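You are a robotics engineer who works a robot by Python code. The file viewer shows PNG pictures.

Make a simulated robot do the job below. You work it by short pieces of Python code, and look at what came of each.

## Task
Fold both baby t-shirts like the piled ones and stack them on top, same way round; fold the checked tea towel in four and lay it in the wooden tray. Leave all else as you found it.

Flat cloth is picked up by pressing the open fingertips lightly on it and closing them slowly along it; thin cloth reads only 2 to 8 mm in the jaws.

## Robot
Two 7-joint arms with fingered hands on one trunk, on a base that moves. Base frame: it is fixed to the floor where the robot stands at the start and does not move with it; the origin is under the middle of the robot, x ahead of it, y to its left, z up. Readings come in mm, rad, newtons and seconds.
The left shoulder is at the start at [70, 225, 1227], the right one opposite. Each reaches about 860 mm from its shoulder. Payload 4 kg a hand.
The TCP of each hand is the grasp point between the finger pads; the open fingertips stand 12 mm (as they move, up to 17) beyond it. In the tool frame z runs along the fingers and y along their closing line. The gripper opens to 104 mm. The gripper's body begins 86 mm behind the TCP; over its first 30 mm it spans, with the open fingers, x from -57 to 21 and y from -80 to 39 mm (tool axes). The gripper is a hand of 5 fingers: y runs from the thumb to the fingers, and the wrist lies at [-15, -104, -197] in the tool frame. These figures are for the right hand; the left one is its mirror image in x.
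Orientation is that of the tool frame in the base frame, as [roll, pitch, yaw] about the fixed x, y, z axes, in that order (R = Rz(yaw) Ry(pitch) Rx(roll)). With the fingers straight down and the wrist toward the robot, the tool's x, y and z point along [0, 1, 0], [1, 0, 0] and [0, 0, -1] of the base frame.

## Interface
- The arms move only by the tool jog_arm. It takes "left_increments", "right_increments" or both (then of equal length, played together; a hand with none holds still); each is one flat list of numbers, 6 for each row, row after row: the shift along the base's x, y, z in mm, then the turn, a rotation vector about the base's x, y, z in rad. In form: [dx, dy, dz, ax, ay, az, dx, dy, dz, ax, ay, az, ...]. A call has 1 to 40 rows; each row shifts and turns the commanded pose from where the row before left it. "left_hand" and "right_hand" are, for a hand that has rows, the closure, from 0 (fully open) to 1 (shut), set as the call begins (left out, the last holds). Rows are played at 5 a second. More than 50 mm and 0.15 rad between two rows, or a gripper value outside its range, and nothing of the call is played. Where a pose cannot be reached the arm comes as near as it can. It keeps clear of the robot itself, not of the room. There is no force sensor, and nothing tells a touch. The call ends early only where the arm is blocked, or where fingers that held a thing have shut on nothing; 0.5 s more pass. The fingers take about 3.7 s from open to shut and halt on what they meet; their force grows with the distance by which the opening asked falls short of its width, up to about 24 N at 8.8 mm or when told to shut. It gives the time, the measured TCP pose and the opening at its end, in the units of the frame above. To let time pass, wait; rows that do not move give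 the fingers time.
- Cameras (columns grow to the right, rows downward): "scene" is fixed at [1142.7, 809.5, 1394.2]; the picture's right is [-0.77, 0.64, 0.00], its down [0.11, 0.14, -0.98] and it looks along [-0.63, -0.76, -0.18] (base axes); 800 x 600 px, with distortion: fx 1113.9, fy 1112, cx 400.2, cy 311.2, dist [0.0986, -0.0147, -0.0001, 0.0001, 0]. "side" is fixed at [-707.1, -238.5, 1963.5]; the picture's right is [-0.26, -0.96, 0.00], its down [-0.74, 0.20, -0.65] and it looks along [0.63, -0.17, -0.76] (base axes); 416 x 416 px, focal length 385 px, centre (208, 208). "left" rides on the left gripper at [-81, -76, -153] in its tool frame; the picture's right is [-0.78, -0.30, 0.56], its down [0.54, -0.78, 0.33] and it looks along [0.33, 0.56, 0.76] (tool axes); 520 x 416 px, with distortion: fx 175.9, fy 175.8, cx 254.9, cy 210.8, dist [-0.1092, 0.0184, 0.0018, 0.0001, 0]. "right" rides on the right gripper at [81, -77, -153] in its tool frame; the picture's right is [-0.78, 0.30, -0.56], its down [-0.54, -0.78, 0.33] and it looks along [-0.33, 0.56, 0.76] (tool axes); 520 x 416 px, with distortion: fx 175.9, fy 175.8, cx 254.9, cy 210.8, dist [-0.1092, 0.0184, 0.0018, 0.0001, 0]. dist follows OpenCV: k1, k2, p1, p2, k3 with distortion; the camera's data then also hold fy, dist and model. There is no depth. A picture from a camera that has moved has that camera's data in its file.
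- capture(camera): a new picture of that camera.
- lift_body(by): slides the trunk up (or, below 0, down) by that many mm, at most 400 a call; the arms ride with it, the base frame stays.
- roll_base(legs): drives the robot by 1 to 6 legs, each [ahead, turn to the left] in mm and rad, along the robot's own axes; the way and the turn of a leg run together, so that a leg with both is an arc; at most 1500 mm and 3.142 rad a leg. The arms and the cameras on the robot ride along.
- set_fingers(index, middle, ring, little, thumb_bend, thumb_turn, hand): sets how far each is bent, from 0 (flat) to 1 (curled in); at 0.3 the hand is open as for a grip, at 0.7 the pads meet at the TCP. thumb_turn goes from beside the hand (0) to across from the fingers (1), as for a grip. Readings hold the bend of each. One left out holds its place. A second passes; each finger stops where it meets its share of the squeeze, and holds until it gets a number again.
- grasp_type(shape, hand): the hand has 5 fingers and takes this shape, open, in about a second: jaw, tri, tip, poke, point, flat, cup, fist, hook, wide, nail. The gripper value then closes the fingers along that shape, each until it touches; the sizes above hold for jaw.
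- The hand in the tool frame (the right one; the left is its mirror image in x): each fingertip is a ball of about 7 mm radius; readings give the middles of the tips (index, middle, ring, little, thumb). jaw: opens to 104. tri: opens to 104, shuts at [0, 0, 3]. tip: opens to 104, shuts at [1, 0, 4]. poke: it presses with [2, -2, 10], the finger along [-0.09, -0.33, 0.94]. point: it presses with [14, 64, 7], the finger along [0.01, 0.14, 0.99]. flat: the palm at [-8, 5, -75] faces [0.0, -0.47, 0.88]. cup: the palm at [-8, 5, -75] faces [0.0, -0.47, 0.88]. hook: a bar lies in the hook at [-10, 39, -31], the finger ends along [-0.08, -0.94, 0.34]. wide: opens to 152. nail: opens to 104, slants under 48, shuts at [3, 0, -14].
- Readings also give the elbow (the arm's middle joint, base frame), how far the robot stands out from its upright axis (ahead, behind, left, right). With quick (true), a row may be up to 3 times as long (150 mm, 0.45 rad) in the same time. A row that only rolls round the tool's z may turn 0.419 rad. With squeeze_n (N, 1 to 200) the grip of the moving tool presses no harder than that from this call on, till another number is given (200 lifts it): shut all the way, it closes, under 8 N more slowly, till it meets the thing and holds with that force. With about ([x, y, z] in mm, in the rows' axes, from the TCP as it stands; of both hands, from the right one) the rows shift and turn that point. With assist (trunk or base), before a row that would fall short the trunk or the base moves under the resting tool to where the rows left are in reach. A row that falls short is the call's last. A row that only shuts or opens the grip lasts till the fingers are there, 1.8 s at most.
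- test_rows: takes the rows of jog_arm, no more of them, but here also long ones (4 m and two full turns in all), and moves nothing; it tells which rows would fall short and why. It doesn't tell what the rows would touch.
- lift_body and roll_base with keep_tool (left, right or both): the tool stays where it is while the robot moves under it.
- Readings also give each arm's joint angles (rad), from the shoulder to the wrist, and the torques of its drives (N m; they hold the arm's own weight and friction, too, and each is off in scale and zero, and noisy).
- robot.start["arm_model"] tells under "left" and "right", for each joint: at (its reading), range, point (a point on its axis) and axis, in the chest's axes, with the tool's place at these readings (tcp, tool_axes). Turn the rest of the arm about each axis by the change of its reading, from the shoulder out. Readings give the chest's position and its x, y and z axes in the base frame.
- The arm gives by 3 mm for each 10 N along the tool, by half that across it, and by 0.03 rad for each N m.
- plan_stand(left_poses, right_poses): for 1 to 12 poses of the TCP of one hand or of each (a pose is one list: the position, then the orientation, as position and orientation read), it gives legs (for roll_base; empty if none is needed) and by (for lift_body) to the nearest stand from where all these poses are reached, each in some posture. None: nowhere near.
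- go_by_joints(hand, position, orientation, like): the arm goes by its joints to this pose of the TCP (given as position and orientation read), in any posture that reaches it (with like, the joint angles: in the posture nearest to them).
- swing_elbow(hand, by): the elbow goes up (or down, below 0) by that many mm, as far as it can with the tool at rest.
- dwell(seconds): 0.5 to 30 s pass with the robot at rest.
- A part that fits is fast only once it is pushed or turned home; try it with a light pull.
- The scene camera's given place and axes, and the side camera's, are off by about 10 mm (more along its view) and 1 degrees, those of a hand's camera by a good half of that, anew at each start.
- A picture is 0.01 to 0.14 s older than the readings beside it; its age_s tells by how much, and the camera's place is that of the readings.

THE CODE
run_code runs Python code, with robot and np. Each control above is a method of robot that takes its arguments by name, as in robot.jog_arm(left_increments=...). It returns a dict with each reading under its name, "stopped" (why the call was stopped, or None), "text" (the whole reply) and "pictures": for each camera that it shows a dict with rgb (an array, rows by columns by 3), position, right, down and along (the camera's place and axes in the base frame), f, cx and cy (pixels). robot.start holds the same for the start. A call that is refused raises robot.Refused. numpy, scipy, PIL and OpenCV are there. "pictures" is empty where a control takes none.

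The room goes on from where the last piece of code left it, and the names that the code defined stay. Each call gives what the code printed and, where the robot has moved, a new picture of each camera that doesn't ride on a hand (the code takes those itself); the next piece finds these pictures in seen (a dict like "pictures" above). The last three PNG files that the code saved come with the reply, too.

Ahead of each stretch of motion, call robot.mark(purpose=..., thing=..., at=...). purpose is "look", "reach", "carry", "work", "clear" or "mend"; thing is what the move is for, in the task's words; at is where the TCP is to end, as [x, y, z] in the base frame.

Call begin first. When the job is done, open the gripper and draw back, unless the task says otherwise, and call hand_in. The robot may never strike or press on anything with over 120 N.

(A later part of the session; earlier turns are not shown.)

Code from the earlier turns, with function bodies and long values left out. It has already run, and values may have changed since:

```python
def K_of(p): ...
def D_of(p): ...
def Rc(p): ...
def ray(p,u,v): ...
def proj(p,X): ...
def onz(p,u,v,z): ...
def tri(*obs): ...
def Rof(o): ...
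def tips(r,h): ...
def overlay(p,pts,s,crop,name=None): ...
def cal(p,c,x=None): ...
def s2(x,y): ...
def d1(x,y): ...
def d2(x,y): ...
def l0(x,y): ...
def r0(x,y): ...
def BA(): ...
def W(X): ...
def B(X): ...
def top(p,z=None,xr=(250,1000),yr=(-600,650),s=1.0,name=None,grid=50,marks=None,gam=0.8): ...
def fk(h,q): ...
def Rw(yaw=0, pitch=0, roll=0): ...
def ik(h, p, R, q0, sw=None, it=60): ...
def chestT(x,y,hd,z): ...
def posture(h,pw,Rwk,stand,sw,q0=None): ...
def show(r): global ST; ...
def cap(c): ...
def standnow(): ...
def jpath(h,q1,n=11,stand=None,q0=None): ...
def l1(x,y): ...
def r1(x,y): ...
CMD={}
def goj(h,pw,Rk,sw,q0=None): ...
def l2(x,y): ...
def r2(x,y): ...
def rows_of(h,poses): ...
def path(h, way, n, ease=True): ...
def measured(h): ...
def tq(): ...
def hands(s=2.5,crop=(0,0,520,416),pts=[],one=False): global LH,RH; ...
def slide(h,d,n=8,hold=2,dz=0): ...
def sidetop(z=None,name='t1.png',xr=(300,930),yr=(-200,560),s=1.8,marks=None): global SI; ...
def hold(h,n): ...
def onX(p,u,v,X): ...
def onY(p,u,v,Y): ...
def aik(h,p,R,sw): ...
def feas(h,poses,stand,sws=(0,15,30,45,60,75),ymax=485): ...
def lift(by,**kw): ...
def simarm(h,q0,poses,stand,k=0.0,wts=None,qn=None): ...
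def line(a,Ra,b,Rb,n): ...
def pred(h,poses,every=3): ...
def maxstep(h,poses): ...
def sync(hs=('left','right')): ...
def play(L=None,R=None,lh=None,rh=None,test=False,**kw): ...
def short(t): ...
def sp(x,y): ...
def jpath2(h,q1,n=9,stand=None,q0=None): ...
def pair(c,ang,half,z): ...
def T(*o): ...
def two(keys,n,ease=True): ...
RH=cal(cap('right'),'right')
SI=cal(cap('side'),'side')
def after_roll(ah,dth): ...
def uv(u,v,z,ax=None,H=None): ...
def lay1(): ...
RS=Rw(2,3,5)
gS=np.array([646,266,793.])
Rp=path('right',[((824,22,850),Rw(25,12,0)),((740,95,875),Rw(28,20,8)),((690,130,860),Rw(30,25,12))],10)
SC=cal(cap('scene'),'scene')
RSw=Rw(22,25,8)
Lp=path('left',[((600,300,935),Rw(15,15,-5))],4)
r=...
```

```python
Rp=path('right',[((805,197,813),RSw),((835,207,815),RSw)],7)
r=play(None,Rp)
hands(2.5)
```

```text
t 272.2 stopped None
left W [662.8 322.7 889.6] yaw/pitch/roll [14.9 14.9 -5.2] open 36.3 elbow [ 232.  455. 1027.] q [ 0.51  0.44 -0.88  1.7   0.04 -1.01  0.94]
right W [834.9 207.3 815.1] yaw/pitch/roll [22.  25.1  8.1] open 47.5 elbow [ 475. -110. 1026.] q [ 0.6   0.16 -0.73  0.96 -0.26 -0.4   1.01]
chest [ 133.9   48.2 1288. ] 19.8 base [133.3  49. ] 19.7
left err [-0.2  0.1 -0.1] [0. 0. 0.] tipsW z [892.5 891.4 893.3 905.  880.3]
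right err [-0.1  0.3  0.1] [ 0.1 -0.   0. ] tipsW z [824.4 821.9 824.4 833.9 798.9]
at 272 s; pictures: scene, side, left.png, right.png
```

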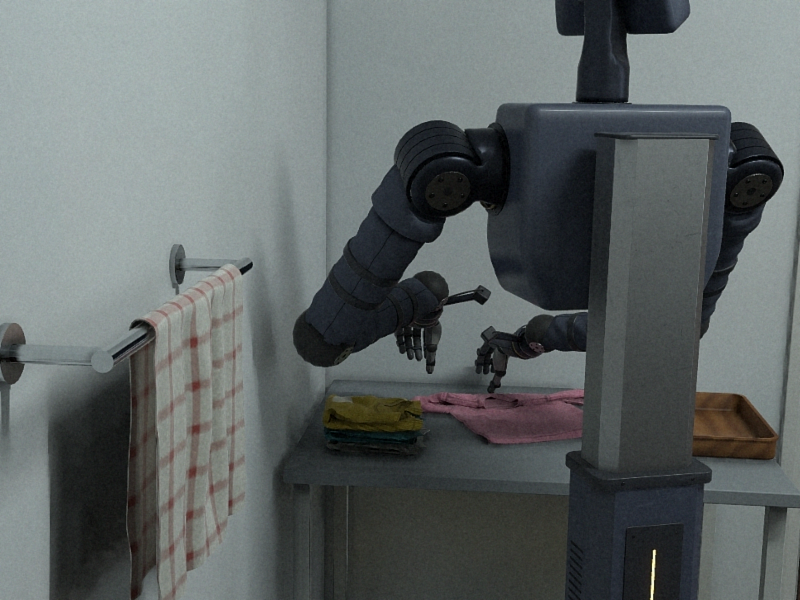

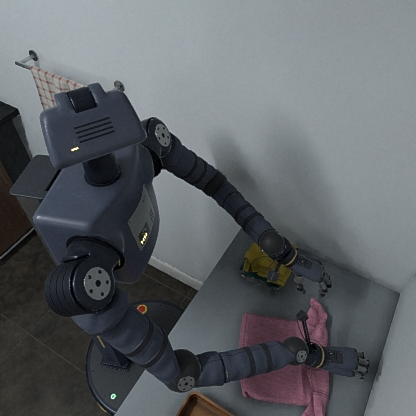

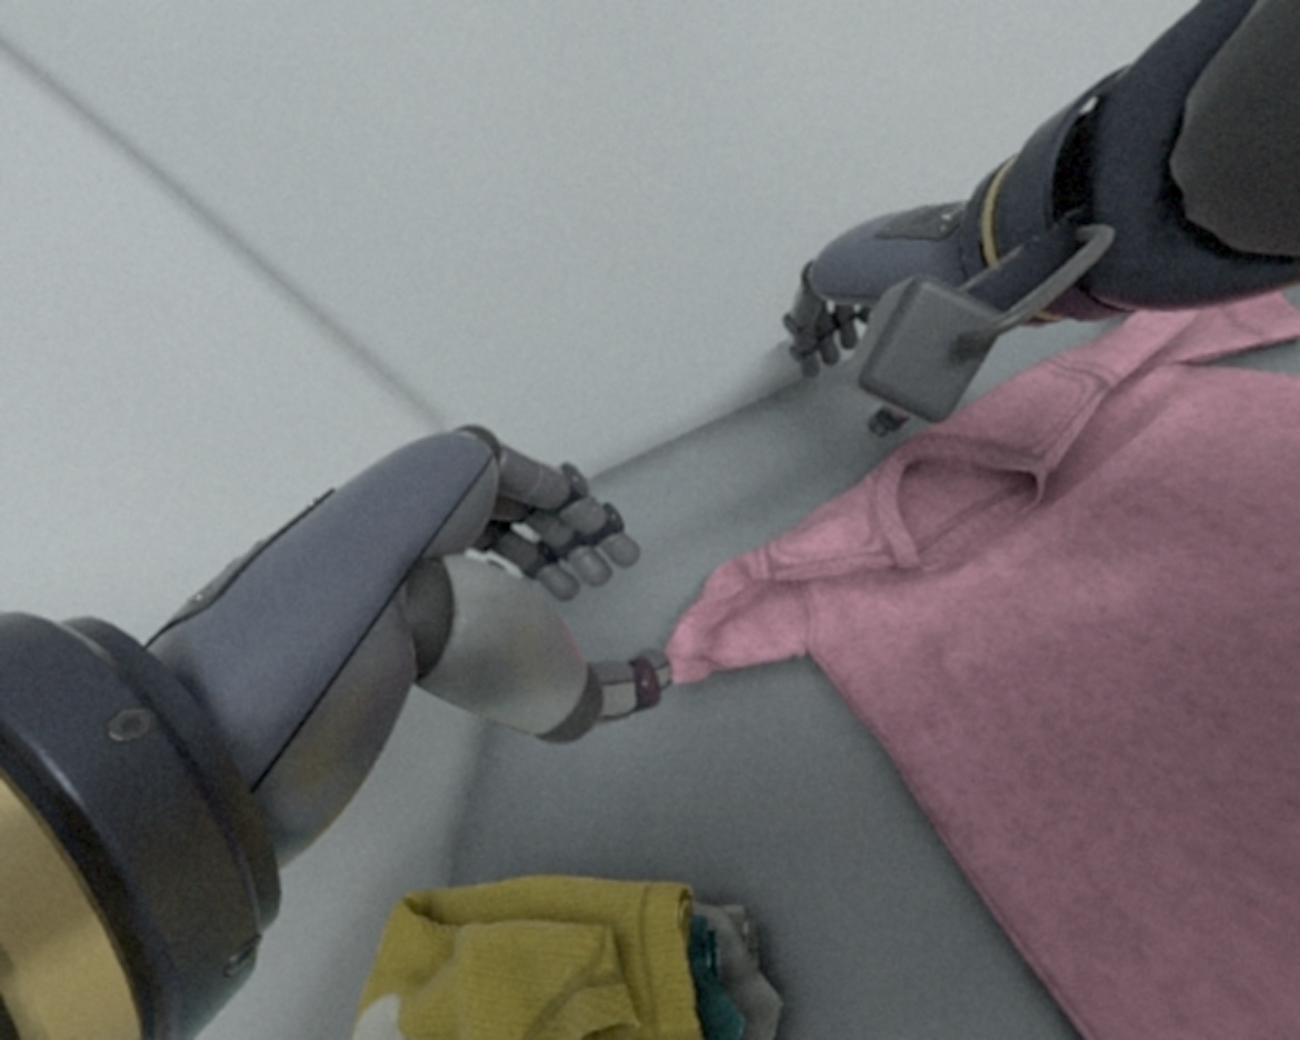

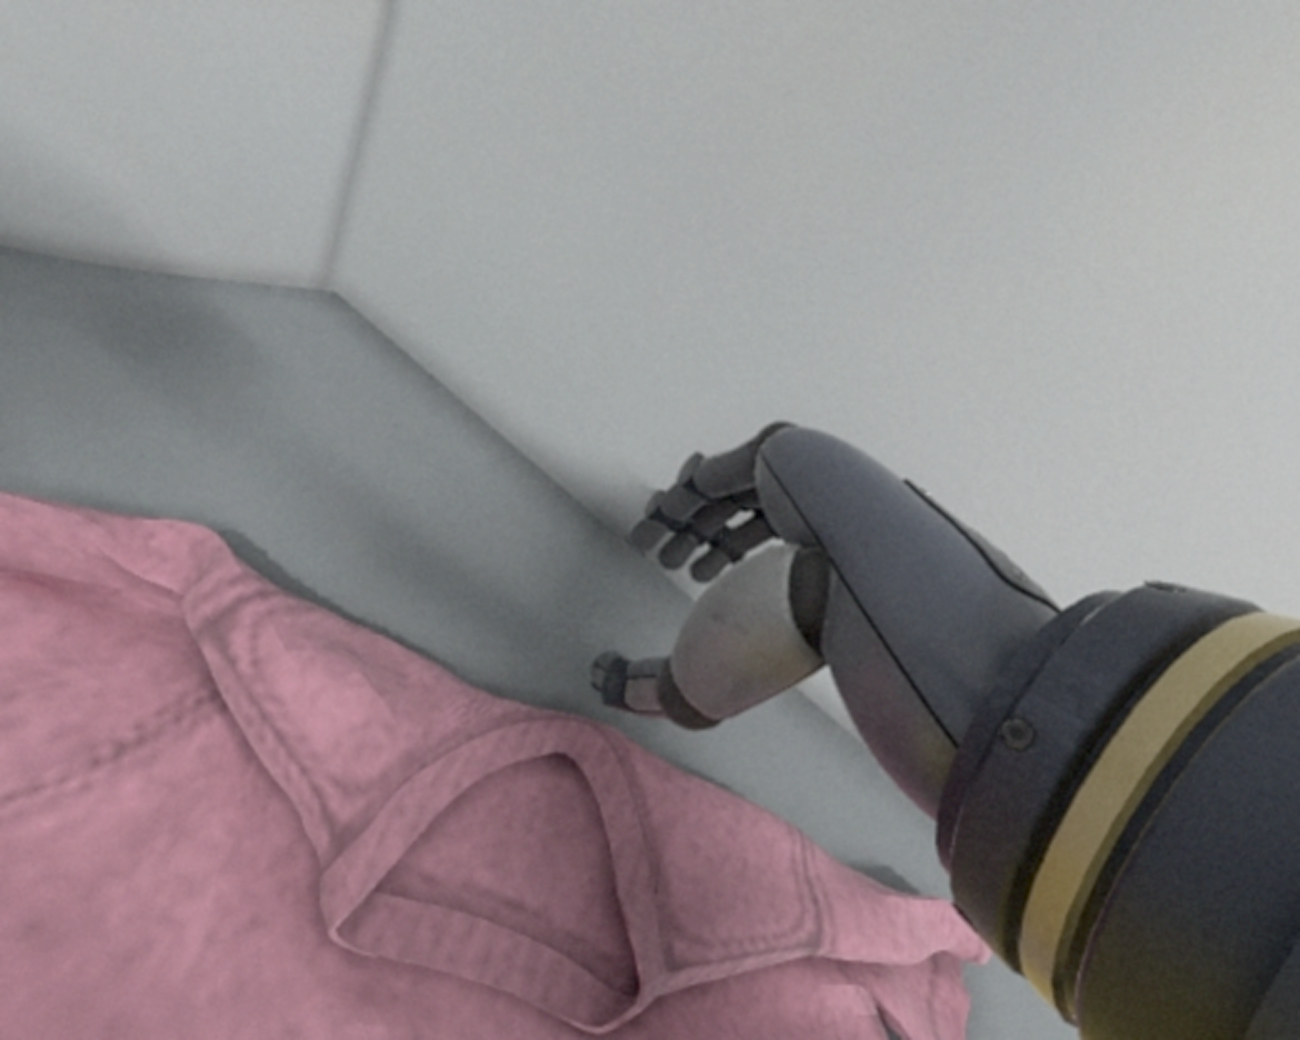

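```python
SC=cal(cap('scene'),'scene');overlay(SC,[],9,(410,370,590,440),'s1.png')
for n,a,b in [('tipL',(918,565),(333,935)),('tipR',(1038,503),(600,1032)),('seamR',(1047,468),(652,995)),('shR',(1105,388),(822,950)),('shL',(772,580),(183,597)),('front',(907,460),(565,755)),('back',(975,530),(470,970))]:
    print(n,T((LH,a[0]/2.5,a[1]/2.5),(RH,b[0]/2.5,b[1]/2.5)))
top(RH,797,xr=(660,880),yr=(0,340),s=4,name='t2.png');None
```

```text
tipL (array([701.6, 209.9, 799.9]), [1.5, 1.5])
tipR (array([722.1, 146.5, 792. ]), [1.1, 1.1])
seamR (array([733.3, 139. , 800.6]), [0.9, 0.9])
shR (array([770. ,  91.9, 803.7]), [1.5, 1.5])
shL (array([714.8, 285.8, 810.1]), [4.0, 4.0])
front (array([762.6, 194.4, 808.5]), [1.2, 1.2])
back (array([713.3, 180.9, 797.9]), [0.3, 0.3])
at 272 s; pictures: s1.png, t2.png
```

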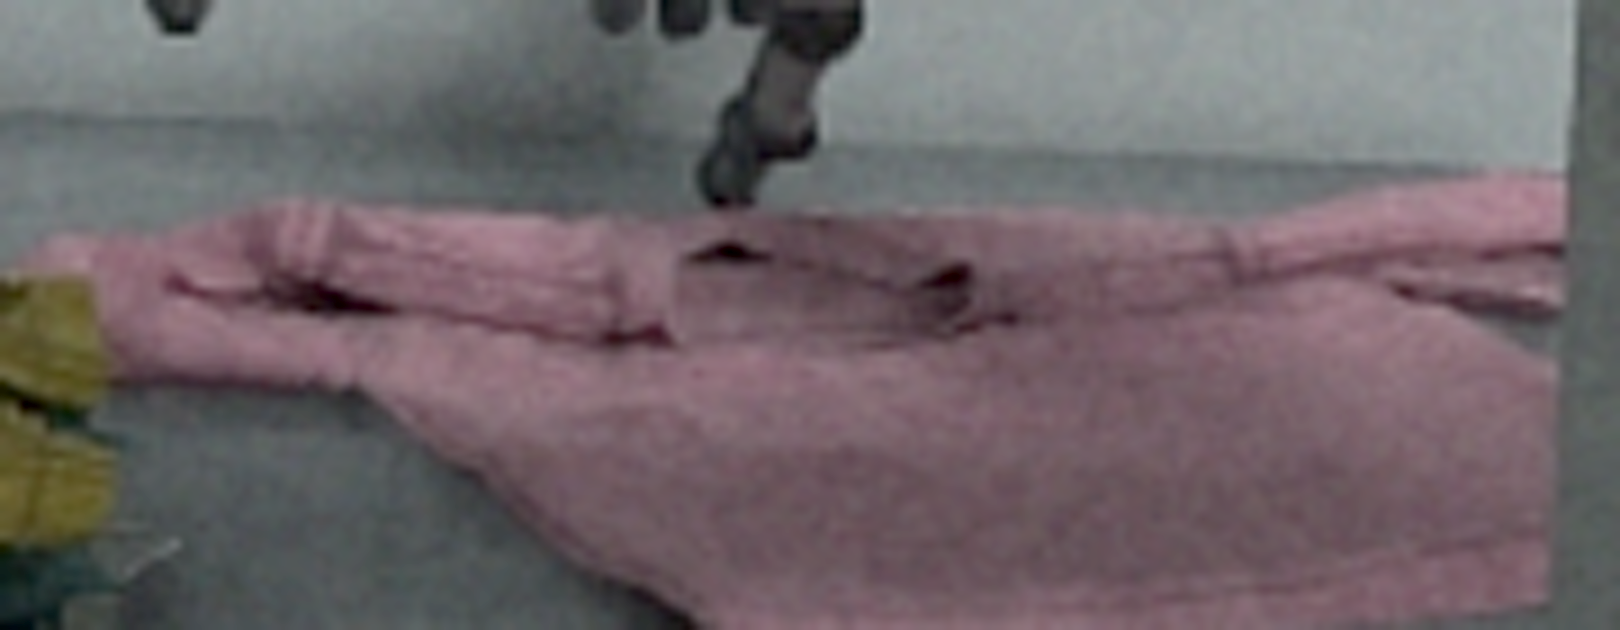

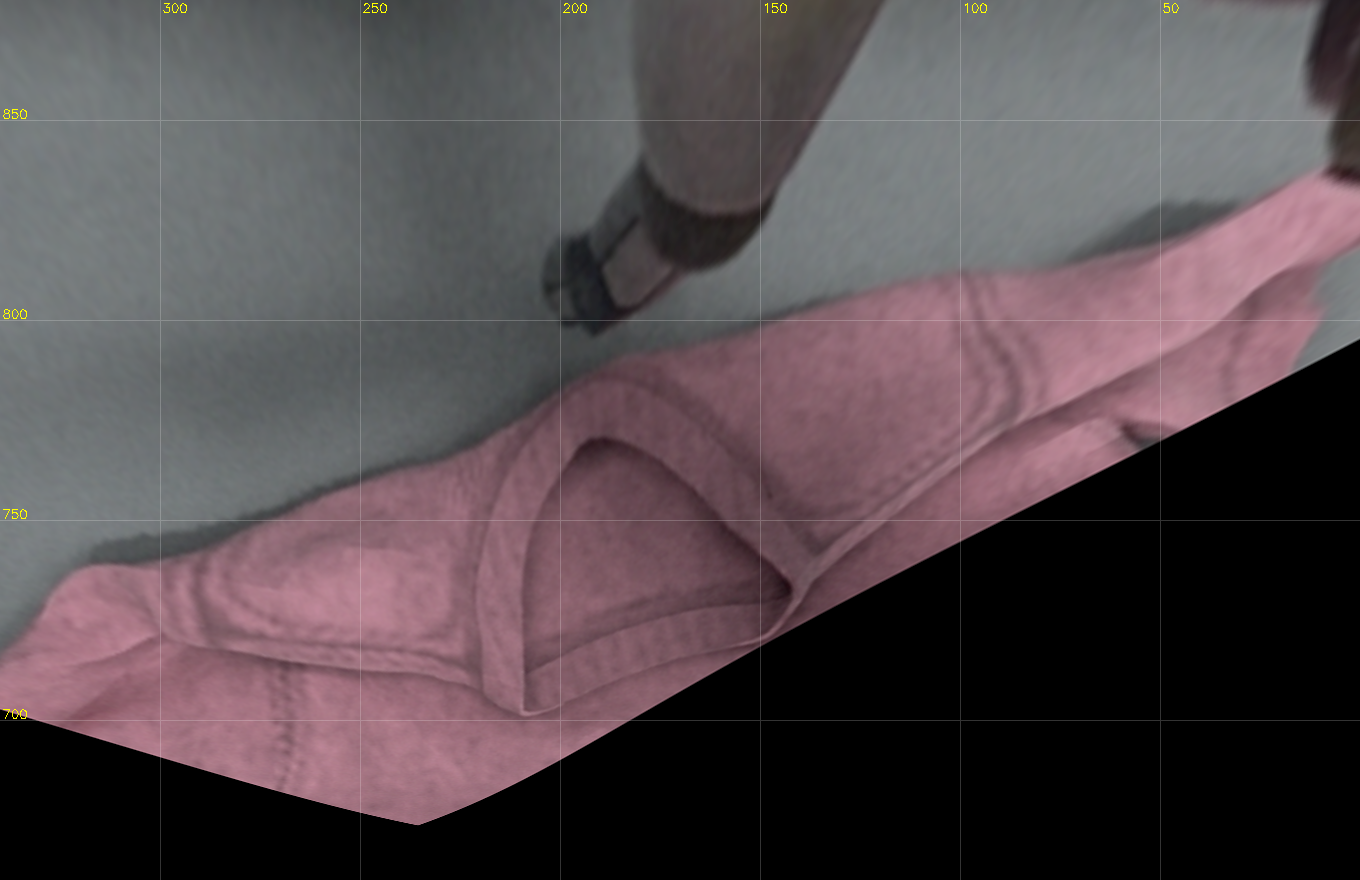

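```python
robot.mark(purpose='work',thing='pink baby t-shirt',at=B([744,200,795]).tolist())
R0=Rw(20,7,6);g0=np.array([704,186,795.8])
Lp=path('left',[((660,345,945),Rw(18,15,-8))],11)
Rp=path('right',[((820,204,850),Rw(22,20,8)),((730,190,848),Rw(20,10,6)),(g0+[0,0,25],R0),(g0,R0)],13)
pred('left',Lp,11)
t=play(Lp,Rp,test=True)
if 'every row is in reach' in t:
    r=play(Lp,Rp,rh=0.81);tq()
    hands(2.5)
```

```text
left 10 [660. 345. 945.] E [ 232.  477. 1043.] [ 0.55  0.5  -0.81  1.82  0.15 -1.11  0.93]
every row is in reach
left fingertips at the last pose, as now bent (base frame): [[-246.0, -728.0, 949.0], [-231.0, -736.0, 947.0], [-217.0, -743.0, 948.0], [-202.0, -750.0, 958.0], [-218.0, -687.0, 936.0]]
right fingertips at the last pose, as now bent (base frame): [[-379.0, -656.0, 796.0], [-394.0, -649.0, 795.0], [-410.0, -642.0, 797.0], [-424.0, -636.0, 807.0], [-358.0, -597.0, 789.0]]
t 275.5 stopped None
left W [659.8 344.7 945.7] yaw/pitch/roll [18.2 14.9 -8. ] open 36.3 elbow [ 232.  474. 1041.] q [ 0.55  0.49 -0.8   1.82  0.15 -1.12  0.92]
right W [703.5 185.8 795.9] yaw/pitch/roll [20.1  7.2  5.8] open 19.9 elbow [ 446. -162. 1006.] q [ 0.46  0.29 -0.87  1.42 -0.02 -0.94  0.97]
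chest [ 133.7   48.2 1287.9] 19.8 base [133.3  49. ] 19.7
left err [-0.2 -0.3  0.7] [-0.   0.1  0.2] tipsW z [949.  947.  948.1 959.1 936.4]
right err [-0.5 -0.2  0.1] [-0.1 -0.3  0. ] tipsW z [794.  792.8 795.4 806.1 790.6]
tq [11.19, 0.99, 5.67, 6.2, -0.6, 1.06, 0.0] [11.69, -0.73, 3.99, 5.97, -0.6, 0.49, -0.03]
at 275 s; pictures: scene, side, left.png, right.png
```

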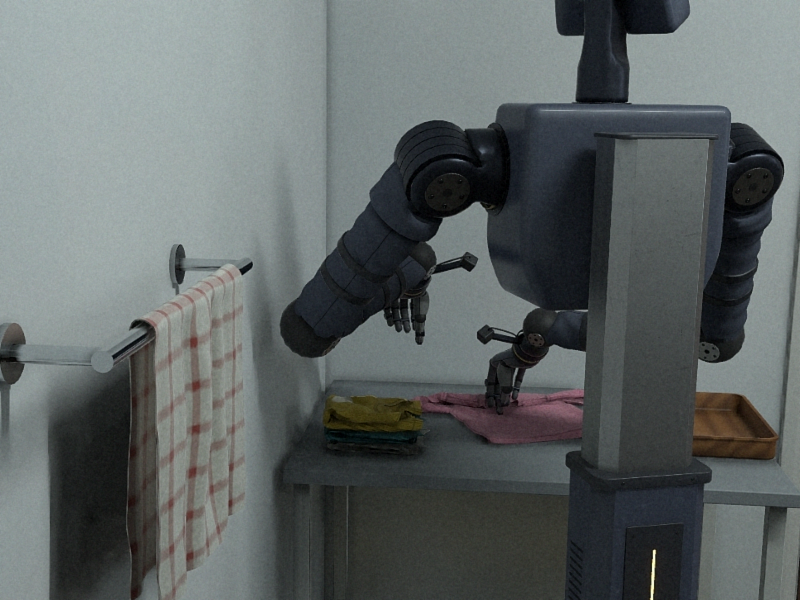

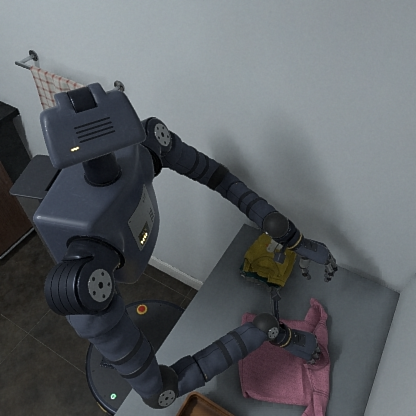

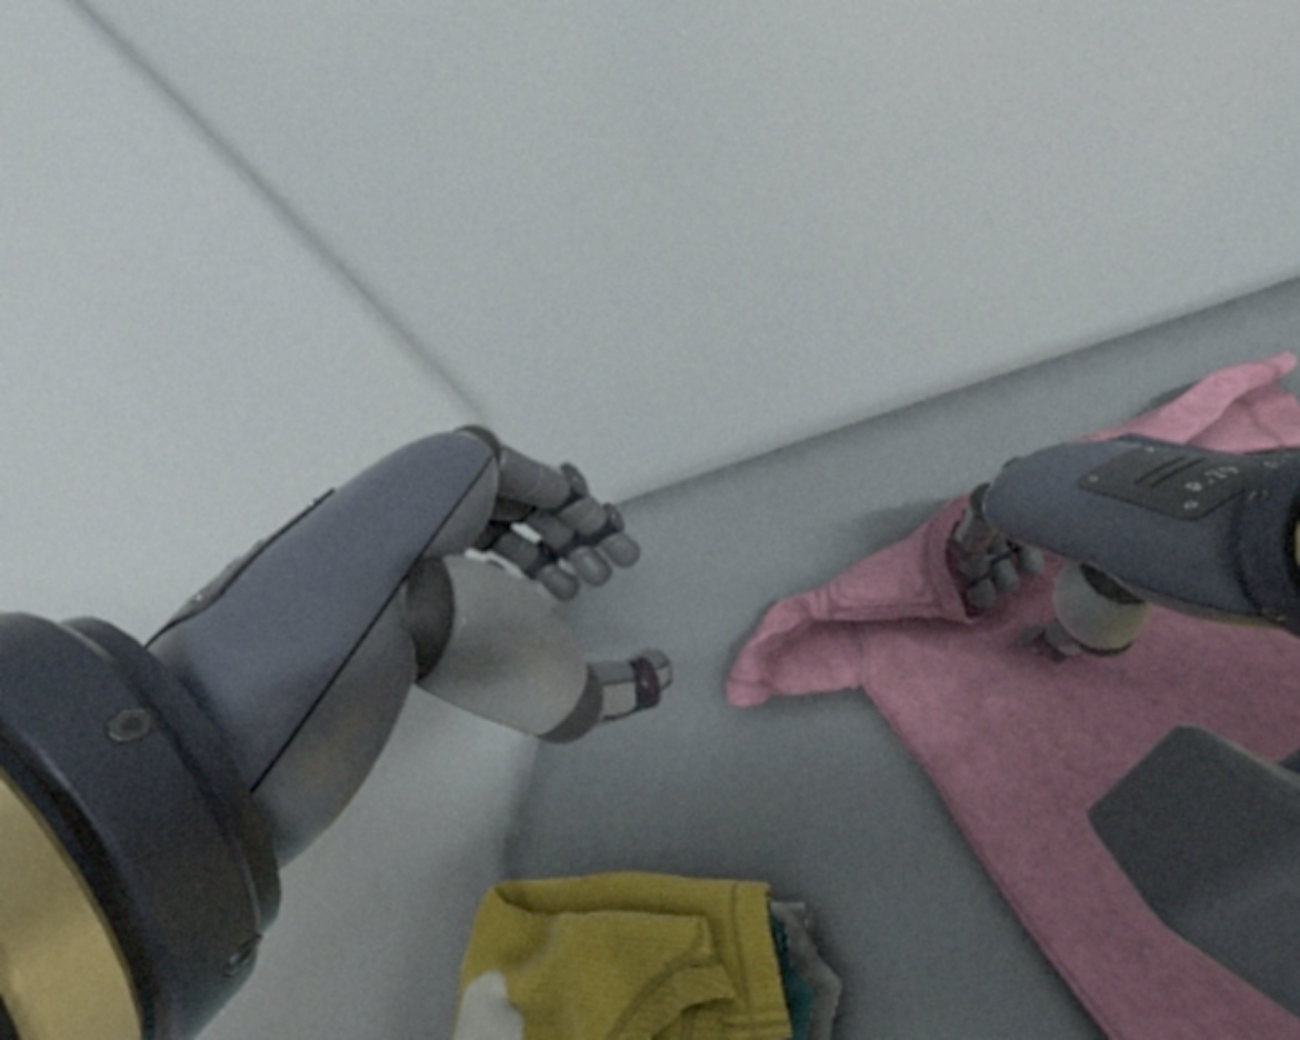

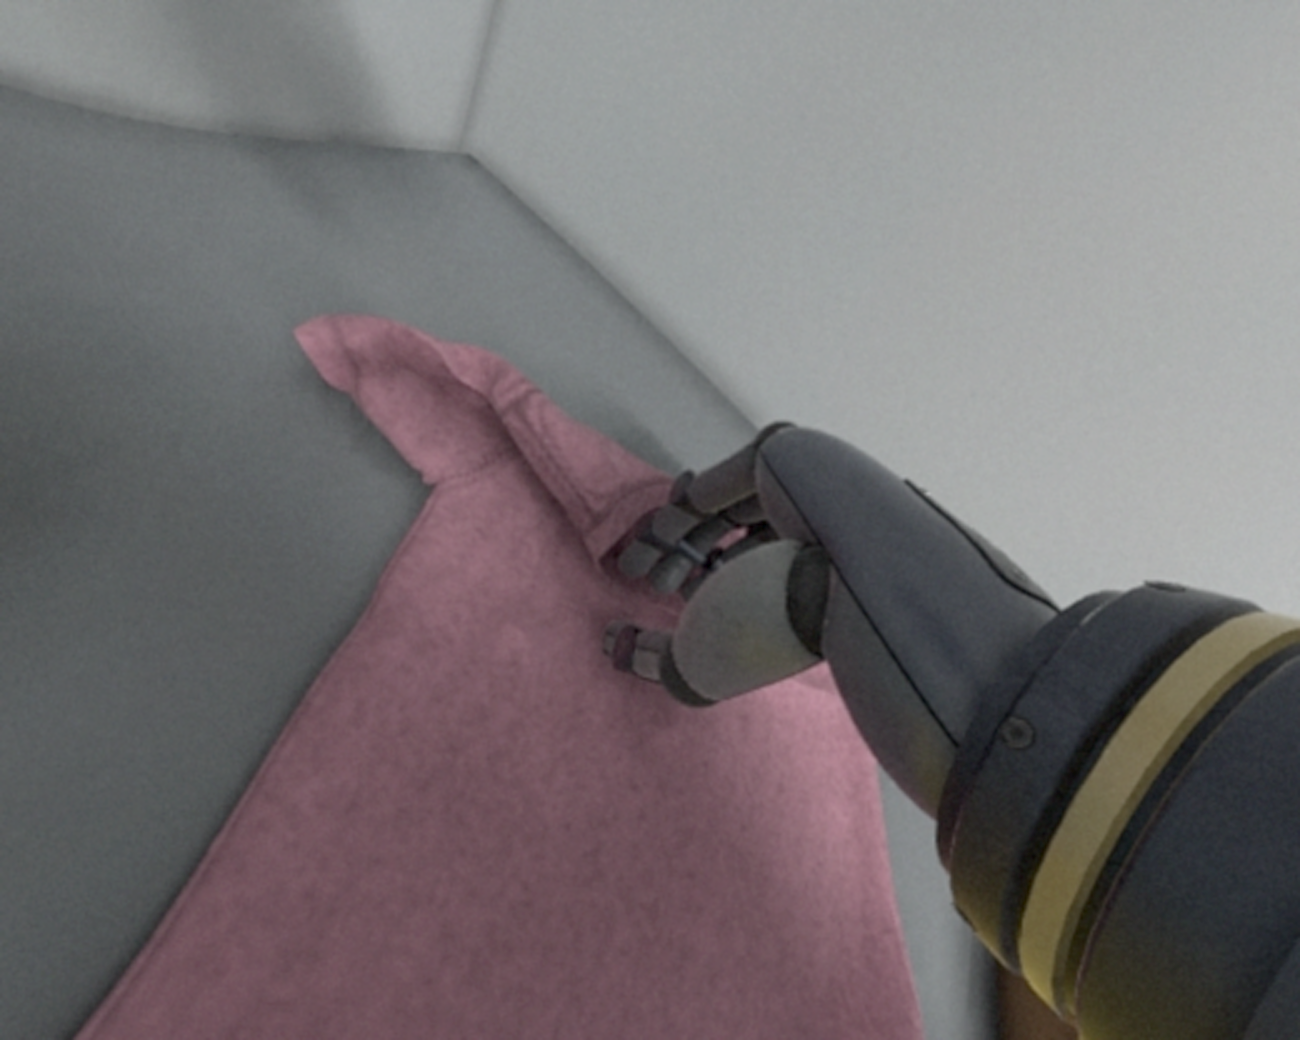

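```python
hands(2.2)
sidetop(xr=(430,930),yr=(-120,420),s=2.0);
```

```text
at 275 s; pictures: left.png, right.png, t1.png
```

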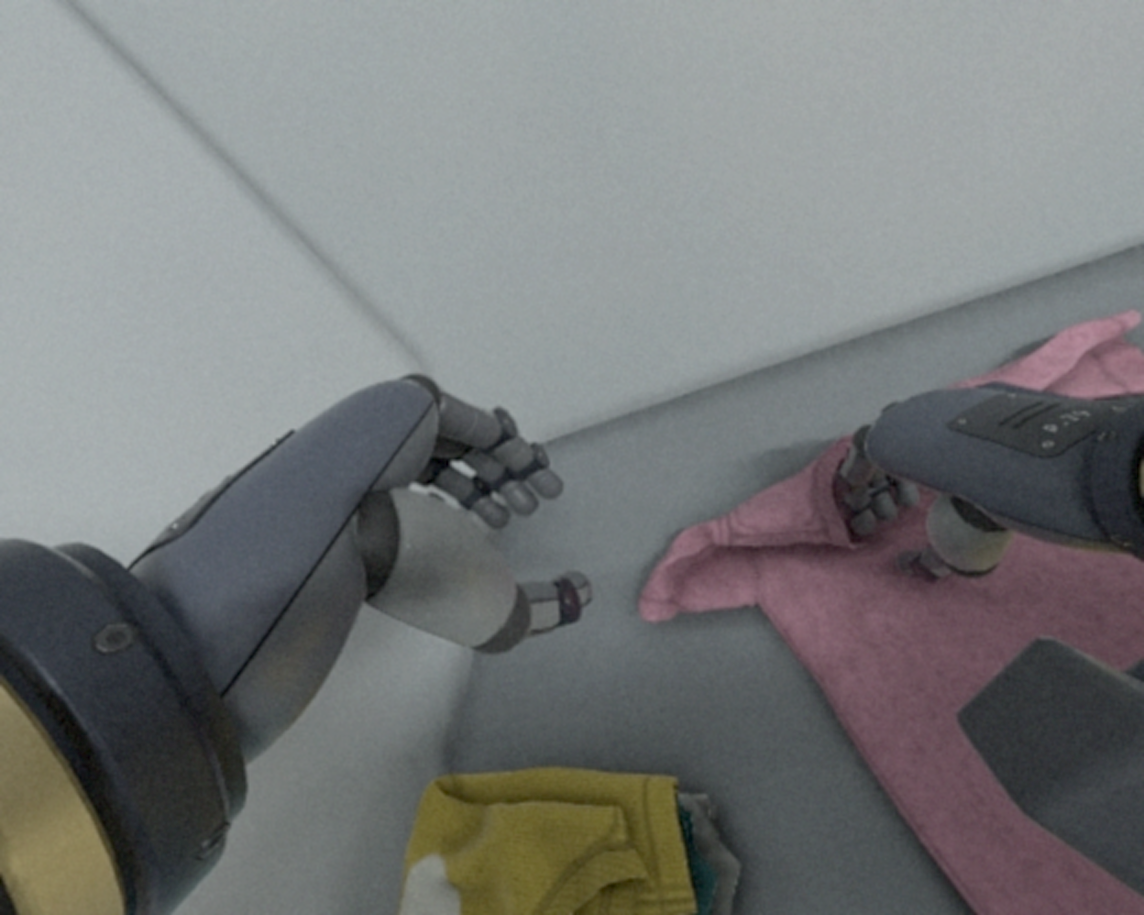

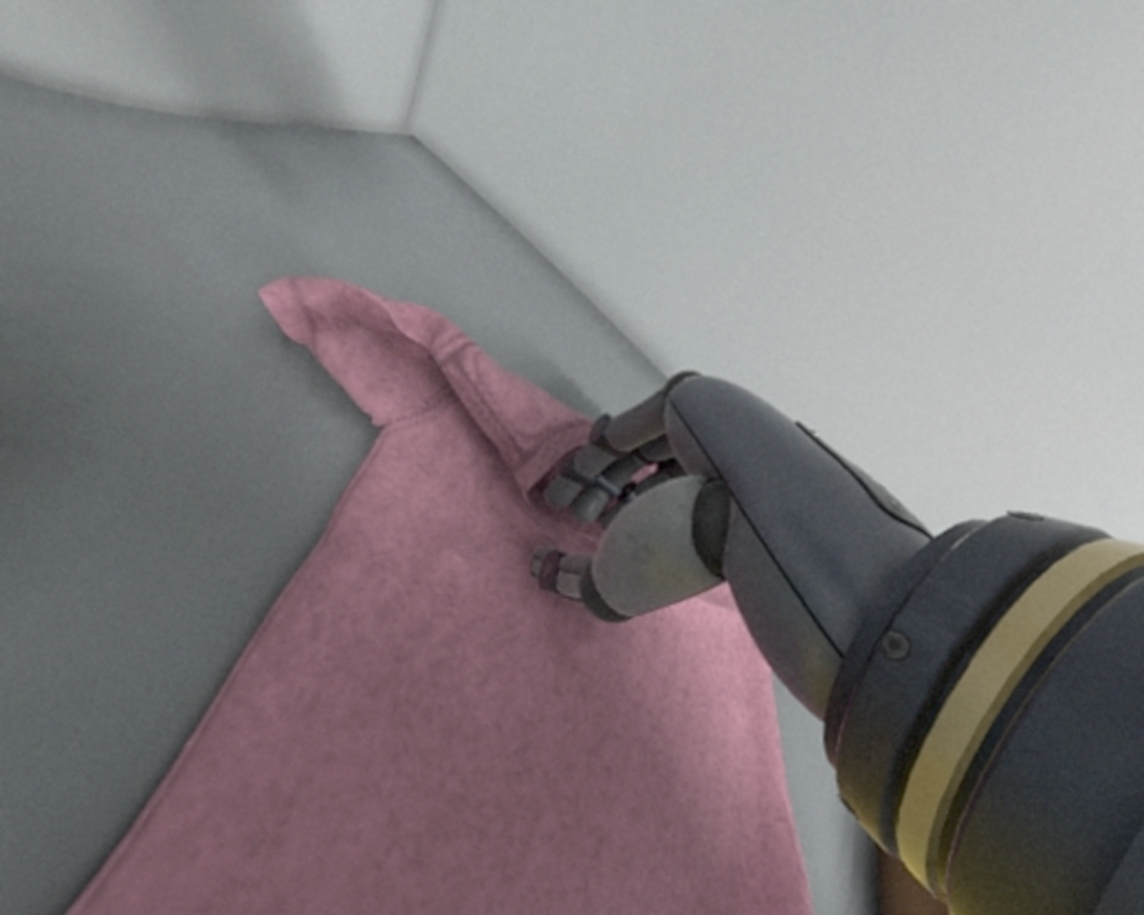

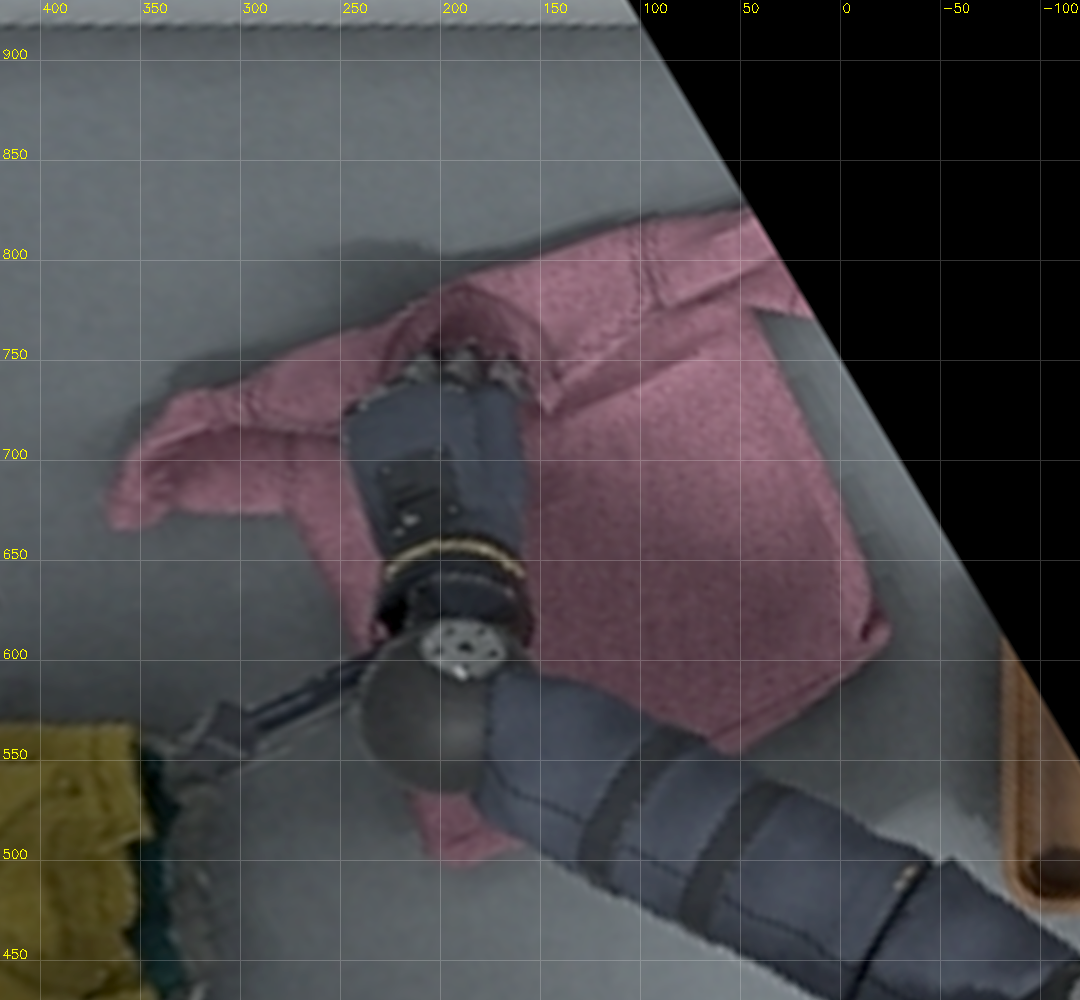

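```python
p0=CMD['right'][0];d=np.array([np.cos(np.radians(20)),np.sin(np.radians(20)),0])
e=p0+42*d;e[2]=794.3
R=path('right',[(e,Rw(20,1.5,6))],15,ease=False)
robot.mark(purpose='work',thing='pink baby t-shirt',at=B(e).tolist())
r=play(None,R,None,0.0);show(r);print(W(tips(r,'right')).round(1))
hands(2.2)
sidetop(xr=(430,930),yr=(-120,420),s=2.0);
```

```text
t 278.8 stopped None
left W [659.9 344.8 945.6] yaw/pitch/roll [18.2 14.9 -8. ] open 36.3 elbow [ 232.  474. 1041.] q [ 0.55  0.49 -0.8   1.82  0.15 -1.12  0.92]
right W [742.7 200.2 794.2] yaw/pitch/roll [20.1  1.6  6.2] open 97.2 elbow [ 478. -126. 1027.] q [ 0.6   0.21 -0.86  1.19  0.18 -0.92  0.84]
chest [ 133.9   48.2 1287.9] 19.8 base [133.3  49. ] 19.7
left err [-0.1 -0.2  0.6] [-0.   0.1  0.2] tipsW z [948.9 946.9 948.  959.  936.3]
right err [-0.7 -0.1 -0.1] [ 0.2 -0.1  0.1] tipsW z [793.6 791.4 792.7 811.5 791.7]
t 278.8 stopped None
left W [659.9 344.8 945.6] yaw/pitch/roll [18.2 14.9 -8. ] open 36.3 elbow [ 232.  474. 1041.] q [ 0.55  0.49 -0.8   1.82  0.15 -1.12  0.92]
right W [742.7 200.2 794.2] yaw/pitch/roll [20.1  1.6  6.2] open 97.2 elbow [ 478. -126. 1027.] q [ 0.6   0.21 -0.86  1.19  0.18 -0.92  0.84]
chest [ 133.9   48.2 1287.9] 19.8 base [133.3  49. ] 19.7
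[[793.5 225.3 793.6]
 [801.8 211.  791.4]
 [807.9 195.5 792.7]
 [812.3 177.6 811.5]
 [685.7 179.6 791.7]]
at 280 s; pictures: scene, side, left.png, right.png, t1.png
```

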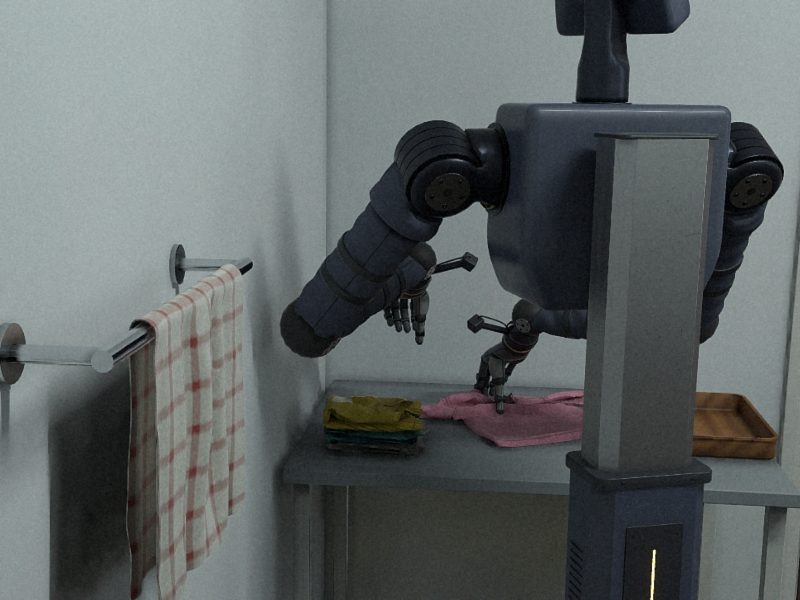

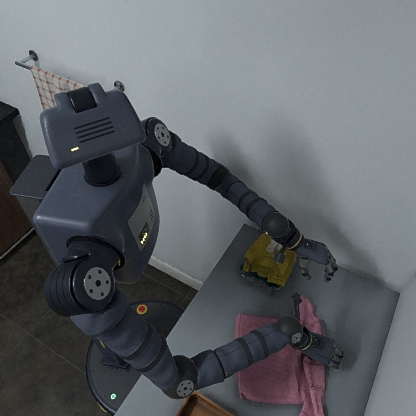

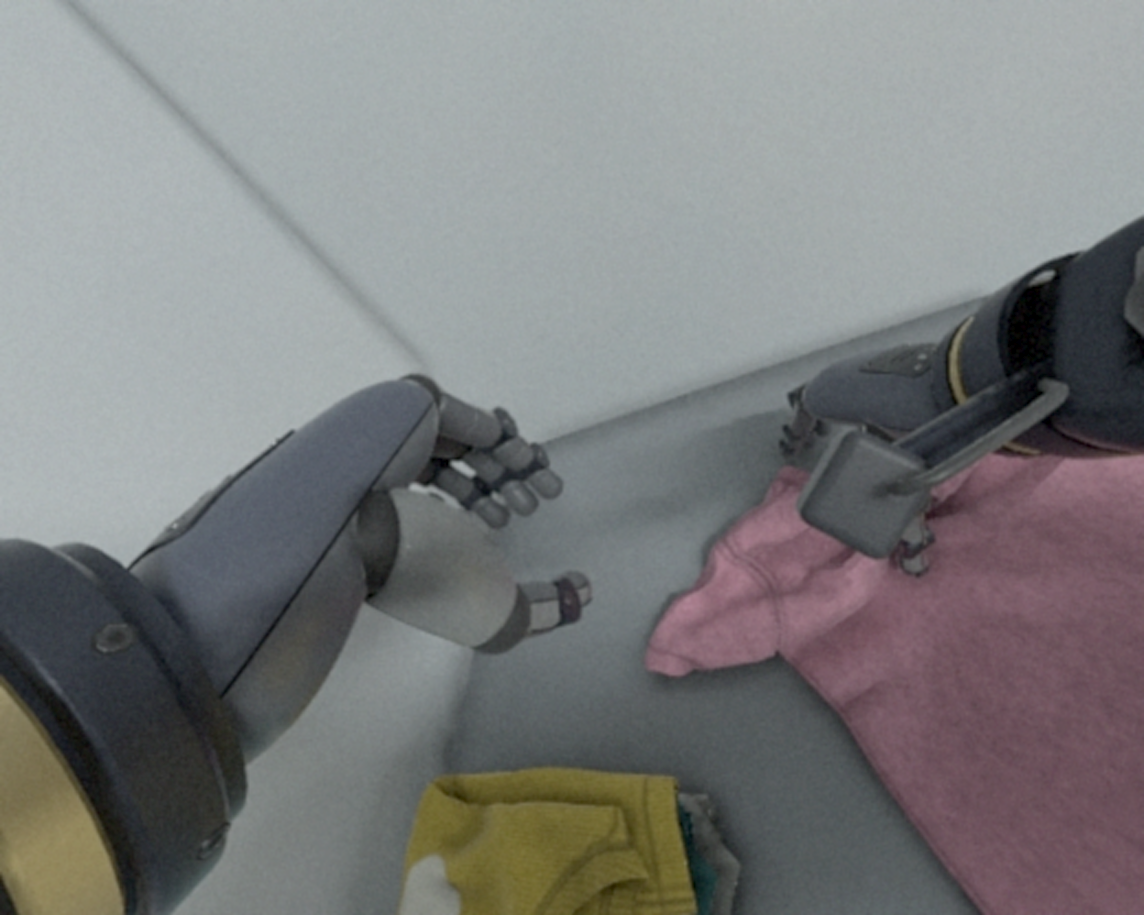

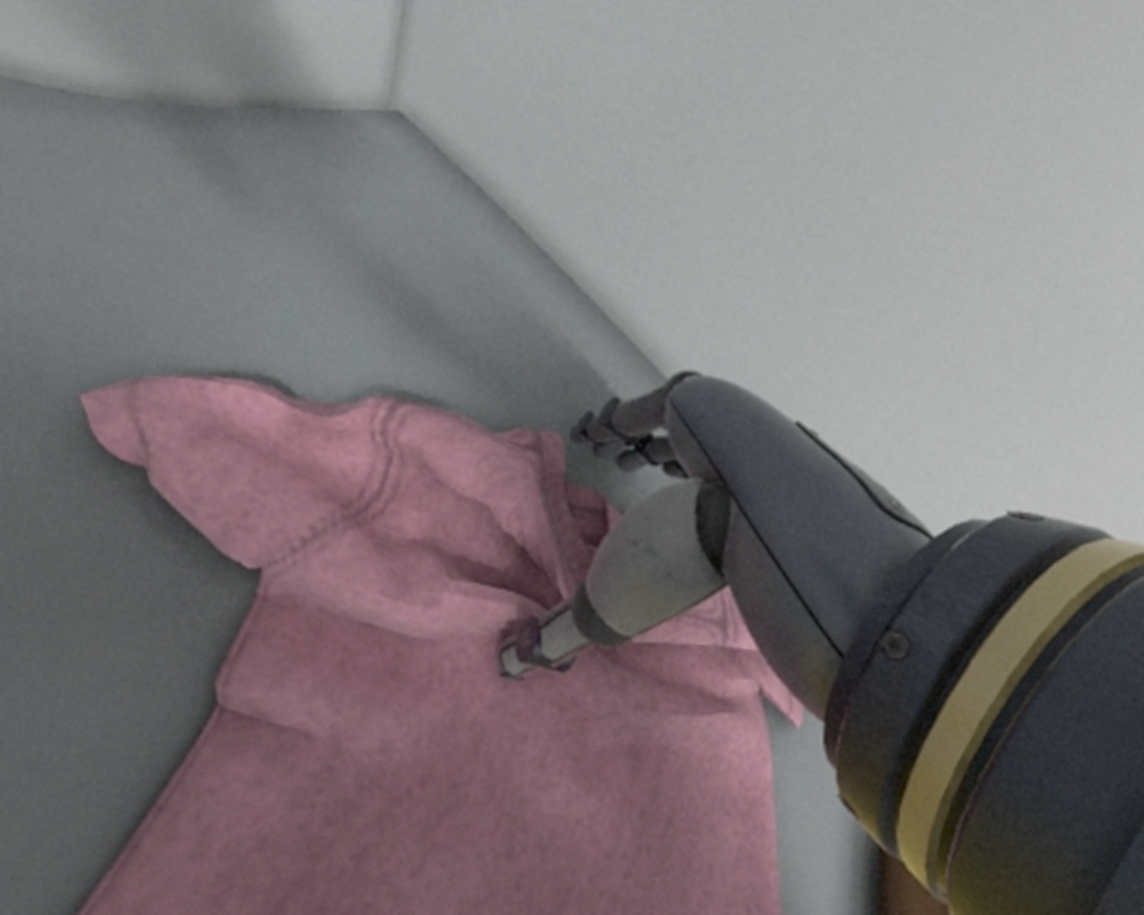

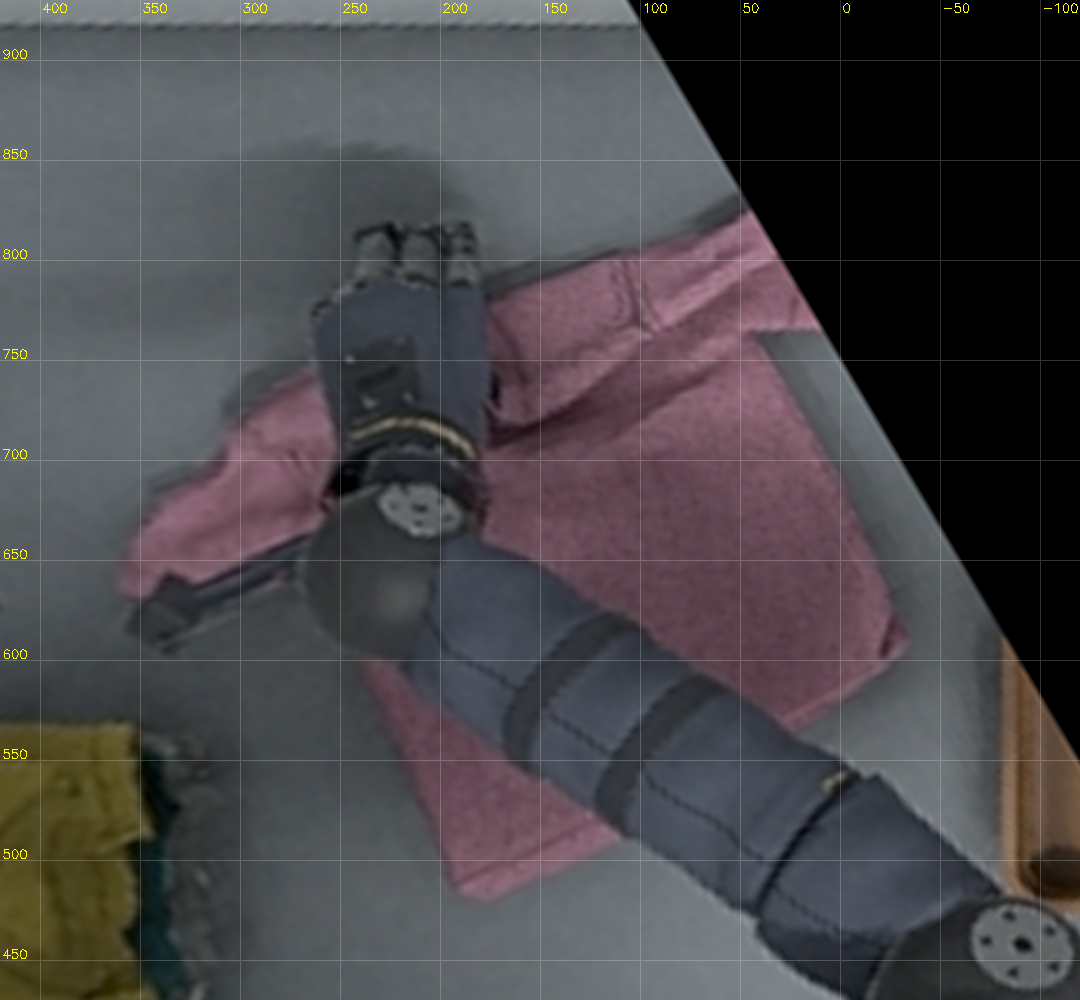

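```python
overlay(RH,[],5,(150,160,380,350),'a.png')
SC=cal(cap('scene'),'scene');overlay(SC,[],8,(400,365,600,455),'b.png')
overlay(SI,[],8,(225,280,345,416),'c.png');
```

```text
at 282 s; pictures: a.png, b.png, c.png
```

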